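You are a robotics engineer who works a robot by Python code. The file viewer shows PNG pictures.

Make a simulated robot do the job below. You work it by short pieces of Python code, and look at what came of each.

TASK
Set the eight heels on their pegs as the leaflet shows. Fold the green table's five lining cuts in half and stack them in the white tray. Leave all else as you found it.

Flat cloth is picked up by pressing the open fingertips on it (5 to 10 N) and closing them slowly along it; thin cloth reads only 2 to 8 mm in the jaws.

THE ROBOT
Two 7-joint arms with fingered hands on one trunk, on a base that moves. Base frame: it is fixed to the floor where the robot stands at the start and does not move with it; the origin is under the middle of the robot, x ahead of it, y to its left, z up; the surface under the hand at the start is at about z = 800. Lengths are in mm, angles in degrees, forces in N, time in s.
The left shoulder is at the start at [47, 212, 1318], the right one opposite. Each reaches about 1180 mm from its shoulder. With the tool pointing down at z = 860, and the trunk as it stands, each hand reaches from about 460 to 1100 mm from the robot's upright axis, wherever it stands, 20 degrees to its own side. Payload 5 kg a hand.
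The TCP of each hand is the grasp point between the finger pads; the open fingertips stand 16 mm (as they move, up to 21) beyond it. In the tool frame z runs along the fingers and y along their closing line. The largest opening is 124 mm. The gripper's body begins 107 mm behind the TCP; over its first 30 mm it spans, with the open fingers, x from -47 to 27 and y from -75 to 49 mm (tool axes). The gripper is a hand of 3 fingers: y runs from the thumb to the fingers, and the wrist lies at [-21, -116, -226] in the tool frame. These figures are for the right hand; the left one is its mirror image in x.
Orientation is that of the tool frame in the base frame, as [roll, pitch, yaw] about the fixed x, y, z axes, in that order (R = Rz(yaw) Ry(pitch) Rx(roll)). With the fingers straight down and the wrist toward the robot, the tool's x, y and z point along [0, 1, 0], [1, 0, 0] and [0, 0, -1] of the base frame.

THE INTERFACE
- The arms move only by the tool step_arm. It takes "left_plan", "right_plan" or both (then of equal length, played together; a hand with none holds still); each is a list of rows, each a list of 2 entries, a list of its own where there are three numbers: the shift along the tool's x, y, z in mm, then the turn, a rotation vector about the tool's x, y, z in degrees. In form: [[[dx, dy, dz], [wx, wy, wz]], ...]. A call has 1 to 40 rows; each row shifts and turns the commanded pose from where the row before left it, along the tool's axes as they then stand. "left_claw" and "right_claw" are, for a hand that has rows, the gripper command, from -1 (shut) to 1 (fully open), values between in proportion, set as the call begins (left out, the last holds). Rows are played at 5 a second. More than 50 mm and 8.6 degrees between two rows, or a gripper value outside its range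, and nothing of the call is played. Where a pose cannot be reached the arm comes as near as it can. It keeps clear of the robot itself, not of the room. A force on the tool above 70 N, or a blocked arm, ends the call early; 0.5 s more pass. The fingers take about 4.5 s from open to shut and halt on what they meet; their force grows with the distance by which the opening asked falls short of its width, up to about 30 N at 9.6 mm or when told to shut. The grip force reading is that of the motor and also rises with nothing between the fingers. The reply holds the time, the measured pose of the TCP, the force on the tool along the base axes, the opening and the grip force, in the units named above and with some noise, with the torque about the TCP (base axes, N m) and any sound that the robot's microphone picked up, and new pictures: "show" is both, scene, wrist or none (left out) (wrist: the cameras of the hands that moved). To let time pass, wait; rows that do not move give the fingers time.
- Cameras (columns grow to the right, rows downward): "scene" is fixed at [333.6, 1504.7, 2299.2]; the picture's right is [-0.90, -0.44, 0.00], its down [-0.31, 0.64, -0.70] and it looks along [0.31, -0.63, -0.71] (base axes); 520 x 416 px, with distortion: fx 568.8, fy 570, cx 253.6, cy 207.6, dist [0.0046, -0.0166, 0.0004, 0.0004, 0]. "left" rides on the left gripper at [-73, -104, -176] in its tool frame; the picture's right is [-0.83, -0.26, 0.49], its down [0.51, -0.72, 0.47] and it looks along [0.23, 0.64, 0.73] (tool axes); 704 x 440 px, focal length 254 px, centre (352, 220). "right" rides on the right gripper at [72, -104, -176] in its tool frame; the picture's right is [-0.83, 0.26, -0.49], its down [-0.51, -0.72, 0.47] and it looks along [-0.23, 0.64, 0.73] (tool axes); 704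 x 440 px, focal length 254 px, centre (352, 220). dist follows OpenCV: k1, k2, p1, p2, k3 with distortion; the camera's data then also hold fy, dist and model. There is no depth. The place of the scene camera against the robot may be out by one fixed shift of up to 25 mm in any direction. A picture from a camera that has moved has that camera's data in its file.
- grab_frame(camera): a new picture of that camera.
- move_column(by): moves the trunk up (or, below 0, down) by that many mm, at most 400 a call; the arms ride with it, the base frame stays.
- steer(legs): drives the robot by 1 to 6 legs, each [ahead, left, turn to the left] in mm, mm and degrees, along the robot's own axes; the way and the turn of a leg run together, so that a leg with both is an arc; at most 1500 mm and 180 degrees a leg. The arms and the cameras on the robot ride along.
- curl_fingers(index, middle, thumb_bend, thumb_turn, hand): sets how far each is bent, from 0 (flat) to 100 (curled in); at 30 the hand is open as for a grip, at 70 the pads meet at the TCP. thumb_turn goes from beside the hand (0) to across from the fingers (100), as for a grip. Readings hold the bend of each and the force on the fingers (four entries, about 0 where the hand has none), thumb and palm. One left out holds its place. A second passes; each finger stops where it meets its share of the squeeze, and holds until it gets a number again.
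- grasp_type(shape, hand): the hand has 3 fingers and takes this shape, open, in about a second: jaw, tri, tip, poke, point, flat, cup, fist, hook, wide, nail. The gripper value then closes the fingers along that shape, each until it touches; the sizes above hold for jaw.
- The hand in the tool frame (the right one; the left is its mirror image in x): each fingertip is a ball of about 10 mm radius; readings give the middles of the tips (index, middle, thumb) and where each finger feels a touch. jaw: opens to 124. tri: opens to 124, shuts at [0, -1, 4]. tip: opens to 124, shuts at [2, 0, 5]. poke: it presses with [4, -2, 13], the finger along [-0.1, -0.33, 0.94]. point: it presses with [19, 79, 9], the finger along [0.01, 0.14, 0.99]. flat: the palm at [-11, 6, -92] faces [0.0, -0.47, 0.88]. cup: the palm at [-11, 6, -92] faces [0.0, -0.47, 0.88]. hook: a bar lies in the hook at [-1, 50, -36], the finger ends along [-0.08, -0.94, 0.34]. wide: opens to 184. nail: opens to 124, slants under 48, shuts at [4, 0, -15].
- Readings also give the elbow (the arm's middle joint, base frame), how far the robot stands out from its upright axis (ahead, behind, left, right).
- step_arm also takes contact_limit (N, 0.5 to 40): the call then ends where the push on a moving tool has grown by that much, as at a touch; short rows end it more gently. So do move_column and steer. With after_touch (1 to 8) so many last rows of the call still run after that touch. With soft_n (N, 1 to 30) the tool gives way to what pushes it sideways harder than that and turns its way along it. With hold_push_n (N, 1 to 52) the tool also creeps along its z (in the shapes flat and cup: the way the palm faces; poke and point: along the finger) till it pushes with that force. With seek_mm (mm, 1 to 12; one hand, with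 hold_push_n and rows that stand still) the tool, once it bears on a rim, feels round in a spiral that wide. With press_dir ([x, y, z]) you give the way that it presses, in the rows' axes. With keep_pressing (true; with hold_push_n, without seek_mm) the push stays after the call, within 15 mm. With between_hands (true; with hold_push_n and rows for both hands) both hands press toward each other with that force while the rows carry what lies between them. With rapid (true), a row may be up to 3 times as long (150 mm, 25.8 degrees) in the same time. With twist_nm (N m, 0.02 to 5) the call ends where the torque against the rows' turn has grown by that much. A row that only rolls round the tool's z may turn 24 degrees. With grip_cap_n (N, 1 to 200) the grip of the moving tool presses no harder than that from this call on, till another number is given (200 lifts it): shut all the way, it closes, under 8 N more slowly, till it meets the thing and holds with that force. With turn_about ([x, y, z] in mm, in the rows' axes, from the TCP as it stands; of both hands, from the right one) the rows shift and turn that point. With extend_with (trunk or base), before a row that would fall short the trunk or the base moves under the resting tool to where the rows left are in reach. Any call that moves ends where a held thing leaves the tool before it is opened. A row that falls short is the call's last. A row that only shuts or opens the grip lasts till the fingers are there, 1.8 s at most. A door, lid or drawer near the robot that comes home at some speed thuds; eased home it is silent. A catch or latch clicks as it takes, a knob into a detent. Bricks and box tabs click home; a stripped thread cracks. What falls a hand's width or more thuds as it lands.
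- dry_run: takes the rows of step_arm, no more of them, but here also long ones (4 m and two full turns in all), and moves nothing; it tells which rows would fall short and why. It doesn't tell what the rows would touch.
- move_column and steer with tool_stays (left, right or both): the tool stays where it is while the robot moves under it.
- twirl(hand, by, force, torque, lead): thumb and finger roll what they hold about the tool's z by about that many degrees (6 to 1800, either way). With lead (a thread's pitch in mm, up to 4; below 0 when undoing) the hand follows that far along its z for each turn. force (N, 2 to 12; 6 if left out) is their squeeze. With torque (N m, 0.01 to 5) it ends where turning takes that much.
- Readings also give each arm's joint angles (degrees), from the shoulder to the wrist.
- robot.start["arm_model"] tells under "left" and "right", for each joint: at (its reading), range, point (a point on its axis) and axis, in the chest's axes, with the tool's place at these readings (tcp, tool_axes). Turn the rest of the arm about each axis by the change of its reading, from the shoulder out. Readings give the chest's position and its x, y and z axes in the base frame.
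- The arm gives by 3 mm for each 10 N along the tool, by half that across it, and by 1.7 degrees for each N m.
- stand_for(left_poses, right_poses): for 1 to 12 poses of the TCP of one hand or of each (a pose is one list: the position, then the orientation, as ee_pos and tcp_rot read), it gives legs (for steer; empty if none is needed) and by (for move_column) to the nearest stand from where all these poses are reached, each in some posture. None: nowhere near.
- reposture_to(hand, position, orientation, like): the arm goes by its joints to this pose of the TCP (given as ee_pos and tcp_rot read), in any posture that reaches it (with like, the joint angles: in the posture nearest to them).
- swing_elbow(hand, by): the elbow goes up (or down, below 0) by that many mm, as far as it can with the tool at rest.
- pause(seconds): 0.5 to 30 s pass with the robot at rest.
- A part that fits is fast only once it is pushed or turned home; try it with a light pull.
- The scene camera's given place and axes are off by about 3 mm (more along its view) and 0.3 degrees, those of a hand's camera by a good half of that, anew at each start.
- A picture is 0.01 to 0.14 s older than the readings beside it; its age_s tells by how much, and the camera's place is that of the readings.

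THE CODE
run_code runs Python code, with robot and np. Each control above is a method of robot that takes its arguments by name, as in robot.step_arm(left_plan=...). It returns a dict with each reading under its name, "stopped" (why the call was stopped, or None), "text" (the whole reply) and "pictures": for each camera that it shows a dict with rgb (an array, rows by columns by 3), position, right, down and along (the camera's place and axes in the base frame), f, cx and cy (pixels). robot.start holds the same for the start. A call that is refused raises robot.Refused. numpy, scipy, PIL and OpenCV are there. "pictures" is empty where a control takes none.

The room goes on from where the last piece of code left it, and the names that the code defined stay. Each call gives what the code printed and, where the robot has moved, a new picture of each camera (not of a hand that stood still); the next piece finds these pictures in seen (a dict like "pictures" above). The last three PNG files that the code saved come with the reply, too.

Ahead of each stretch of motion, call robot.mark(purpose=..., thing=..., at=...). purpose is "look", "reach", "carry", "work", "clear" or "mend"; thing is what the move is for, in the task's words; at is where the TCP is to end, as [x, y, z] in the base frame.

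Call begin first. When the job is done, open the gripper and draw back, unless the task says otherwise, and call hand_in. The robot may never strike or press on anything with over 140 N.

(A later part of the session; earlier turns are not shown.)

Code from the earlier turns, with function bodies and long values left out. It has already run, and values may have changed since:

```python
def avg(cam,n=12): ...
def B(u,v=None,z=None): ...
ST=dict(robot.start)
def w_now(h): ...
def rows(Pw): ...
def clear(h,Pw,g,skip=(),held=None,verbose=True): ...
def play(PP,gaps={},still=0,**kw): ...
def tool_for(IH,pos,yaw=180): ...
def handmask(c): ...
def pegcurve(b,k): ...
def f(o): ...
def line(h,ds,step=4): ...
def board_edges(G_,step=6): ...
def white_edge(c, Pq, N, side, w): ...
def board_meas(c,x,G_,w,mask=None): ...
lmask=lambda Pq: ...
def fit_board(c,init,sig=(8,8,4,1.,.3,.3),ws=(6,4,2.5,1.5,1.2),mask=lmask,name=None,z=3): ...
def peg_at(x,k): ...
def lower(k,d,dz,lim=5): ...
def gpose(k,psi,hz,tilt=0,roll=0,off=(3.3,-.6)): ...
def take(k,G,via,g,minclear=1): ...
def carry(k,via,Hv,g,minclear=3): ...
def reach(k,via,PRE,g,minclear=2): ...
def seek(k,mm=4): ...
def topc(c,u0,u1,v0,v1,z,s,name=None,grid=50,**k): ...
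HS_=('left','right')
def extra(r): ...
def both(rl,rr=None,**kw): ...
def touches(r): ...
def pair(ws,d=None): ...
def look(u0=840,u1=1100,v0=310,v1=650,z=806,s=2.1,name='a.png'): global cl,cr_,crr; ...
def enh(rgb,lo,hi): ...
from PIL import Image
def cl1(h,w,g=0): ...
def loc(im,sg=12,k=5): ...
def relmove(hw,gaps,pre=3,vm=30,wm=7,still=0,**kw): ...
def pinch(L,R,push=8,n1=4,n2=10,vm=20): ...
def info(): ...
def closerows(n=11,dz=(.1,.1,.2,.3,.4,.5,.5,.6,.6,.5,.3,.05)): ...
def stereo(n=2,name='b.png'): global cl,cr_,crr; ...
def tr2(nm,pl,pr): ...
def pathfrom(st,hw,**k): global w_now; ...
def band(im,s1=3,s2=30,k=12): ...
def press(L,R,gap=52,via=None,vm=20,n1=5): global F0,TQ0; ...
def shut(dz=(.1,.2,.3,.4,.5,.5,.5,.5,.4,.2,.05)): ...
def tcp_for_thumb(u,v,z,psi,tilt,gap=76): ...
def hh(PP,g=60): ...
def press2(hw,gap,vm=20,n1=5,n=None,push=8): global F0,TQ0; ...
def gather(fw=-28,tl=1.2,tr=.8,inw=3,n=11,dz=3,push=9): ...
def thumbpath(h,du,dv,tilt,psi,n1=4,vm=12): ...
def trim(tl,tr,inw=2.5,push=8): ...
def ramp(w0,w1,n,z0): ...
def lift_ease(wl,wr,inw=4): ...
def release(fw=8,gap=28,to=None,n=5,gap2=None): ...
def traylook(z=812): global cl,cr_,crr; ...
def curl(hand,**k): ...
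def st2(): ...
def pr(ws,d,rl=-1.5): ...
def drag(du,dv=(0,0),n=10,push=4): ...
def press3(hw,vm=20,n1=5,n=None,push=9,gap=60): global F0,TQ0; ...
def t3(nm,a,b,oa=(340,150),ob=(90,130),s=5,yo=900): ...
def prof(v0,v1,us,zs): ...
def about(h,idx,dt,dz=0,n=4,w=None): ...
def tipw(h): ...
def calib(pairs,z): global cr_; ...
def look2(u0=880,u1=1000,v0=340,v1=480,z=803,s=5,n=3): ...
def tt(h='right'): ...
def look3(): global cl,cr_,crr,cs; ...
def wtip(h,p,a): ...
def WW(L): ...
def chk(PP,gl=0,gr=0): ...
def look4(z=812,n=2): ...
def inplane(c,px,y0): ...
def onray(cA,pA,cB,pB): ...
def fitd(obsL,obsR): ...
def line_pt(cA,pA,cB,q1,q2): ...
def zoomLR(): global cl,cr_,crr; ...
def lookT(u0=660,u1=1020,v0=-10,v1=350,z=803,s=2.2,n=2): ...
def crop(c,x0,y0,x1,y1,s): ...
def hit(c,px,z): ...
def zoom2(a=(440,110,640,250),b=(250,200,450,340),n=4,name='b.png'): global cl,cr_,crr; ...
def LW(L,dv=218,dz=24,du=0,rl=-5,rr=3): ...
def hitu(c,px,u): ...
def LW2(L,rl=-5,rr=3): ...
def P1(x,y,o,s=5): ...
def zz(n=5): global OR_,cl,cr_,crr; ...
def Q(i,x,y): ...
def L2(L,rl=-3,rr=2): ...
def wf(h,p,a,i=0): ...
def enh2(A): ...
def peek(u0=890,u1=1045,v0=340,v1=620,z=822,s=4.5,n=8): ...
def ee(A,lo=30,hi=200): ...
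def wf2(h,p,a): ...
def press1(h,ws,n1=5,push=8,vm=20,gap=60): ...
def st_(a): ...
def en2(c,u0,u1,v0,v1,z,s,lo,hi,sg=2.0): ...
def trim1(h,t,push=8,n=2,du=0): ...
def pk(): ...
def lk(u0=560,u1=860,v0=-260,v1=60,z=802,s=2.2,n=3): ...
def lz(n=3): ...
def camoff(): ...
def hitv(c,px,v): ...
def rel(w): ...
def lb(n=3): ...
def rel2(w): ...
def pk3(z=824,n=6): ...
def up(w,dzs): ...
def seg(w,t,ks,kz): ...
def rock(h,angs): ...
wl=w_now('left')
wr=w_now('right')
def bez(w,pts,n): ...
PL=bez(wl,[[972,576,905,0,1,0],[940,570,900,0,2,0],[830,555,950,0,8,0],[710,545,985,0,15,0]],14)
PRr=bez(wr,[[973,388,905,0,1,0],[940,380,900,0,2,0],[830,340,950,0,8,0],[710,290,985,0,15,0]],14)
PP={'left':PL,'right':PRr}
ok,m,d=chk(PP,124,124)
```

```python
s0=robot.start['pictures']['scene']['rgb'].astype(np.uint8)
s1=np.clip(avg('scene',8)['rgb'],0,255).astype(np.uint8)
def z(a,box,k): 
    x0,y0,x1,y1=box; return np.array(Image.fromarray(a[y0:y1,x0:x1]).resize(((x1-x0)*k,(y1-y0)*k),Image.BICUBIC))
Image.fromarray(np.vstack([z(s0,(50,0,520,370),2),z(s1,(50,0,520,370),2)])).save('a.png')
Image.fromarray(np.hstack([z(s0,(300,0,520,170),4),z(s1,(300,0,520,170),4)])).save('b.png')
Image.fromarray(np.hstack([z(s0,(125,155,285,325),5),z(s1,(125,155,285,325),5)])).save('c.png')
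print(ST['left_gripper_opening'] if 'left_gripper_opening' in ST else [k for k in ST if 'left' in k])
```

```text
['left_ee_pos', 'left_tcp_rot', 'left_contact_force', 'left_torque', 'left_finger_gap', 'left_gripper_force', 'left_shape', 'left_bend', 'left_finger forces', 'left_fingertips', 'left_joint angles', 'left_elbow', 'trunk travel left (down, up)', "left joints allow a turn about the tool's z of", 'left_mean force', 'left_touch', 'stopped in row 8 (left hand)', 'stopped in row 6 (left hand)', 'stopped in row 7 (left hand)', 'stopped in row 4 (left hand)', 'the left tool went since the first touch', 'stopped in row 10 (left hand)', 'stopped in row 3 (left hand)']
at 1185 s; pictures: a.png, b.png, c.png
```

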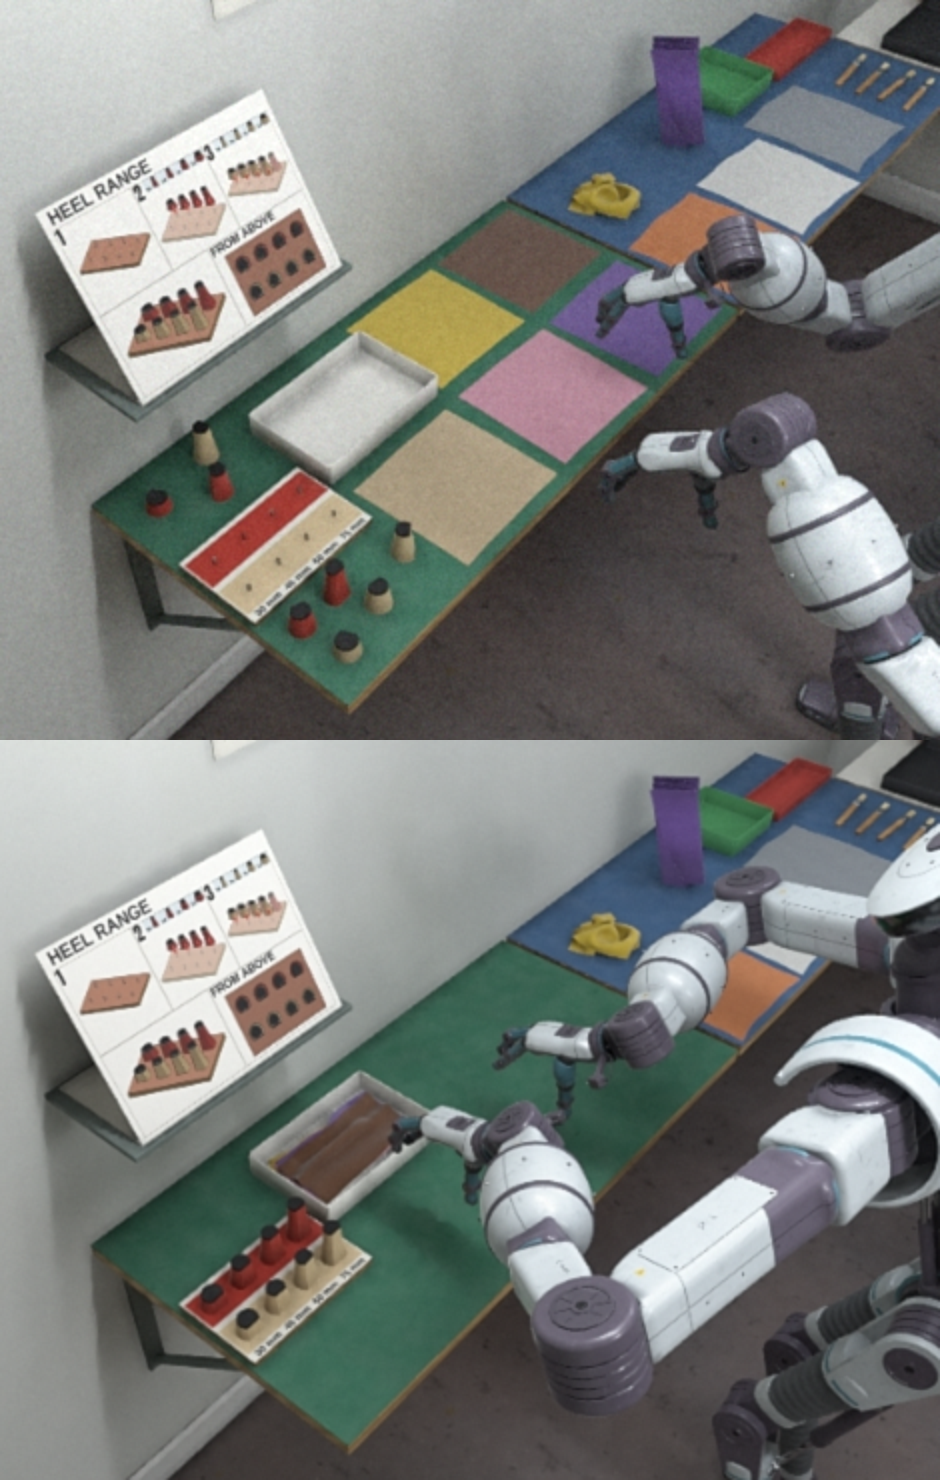

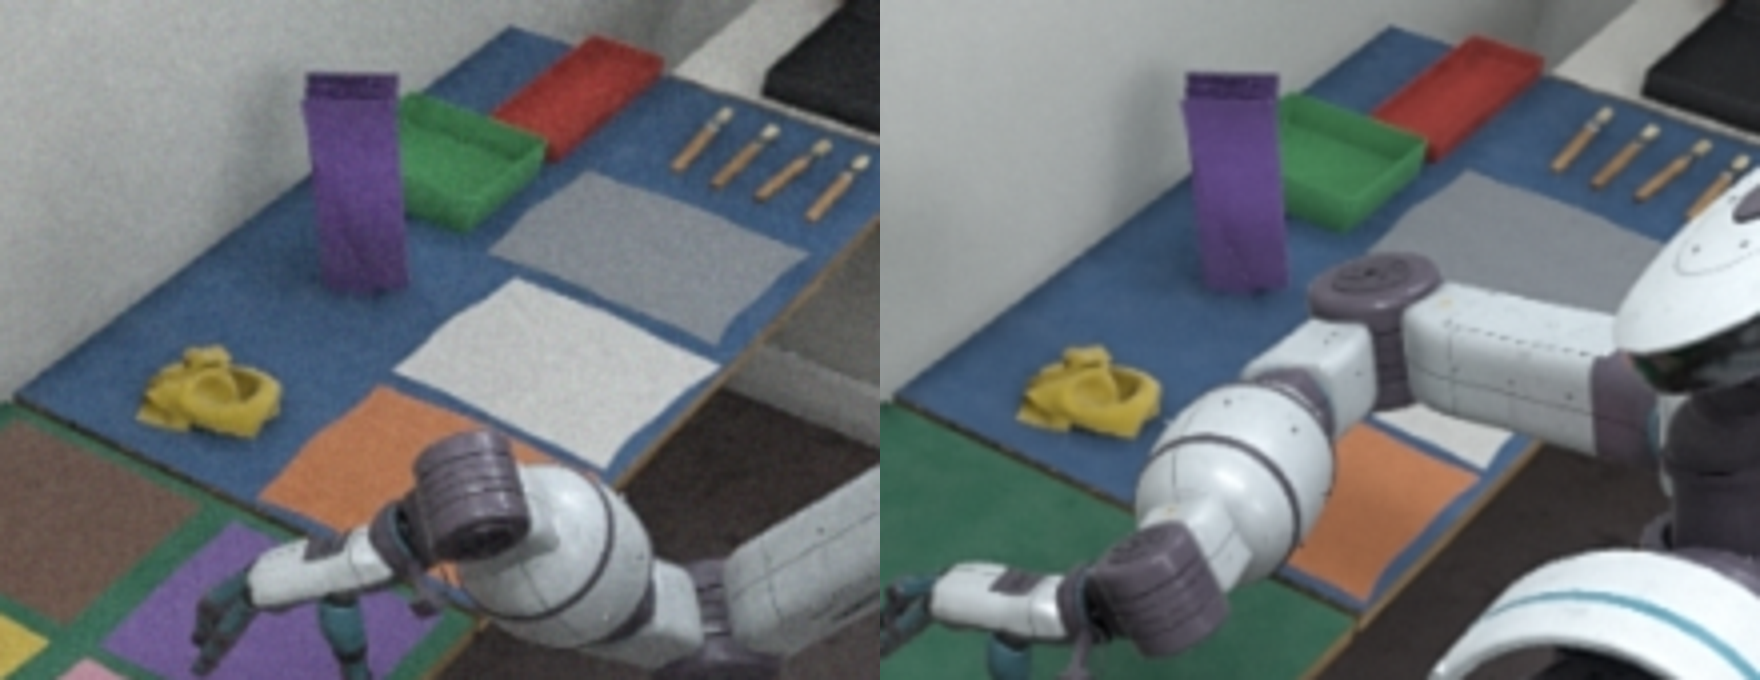

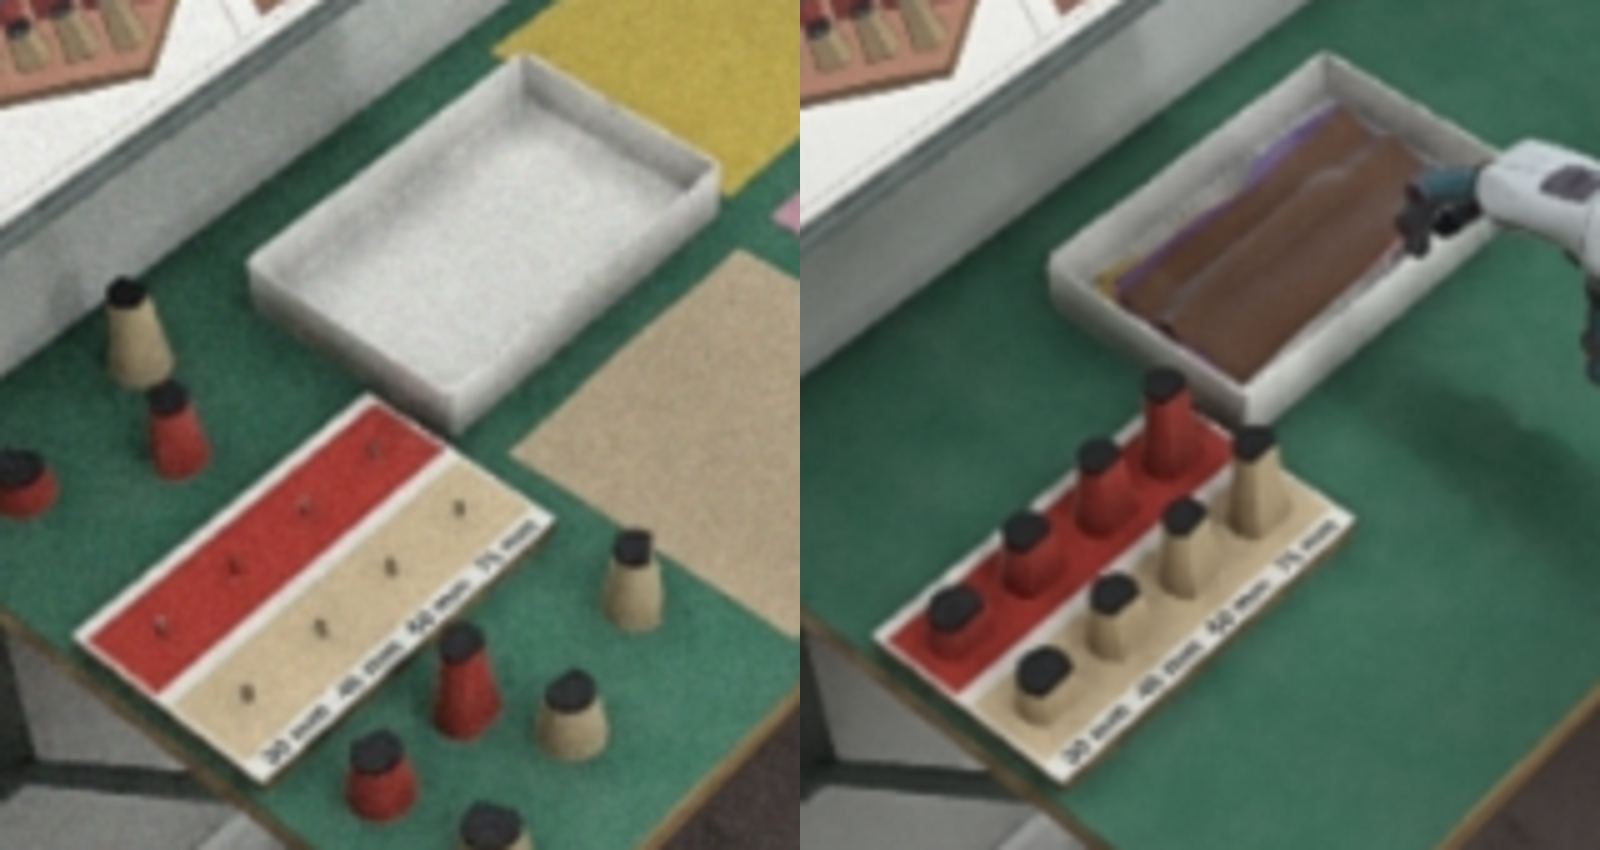

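Request:
hand_in()

```text
Handed in.
```

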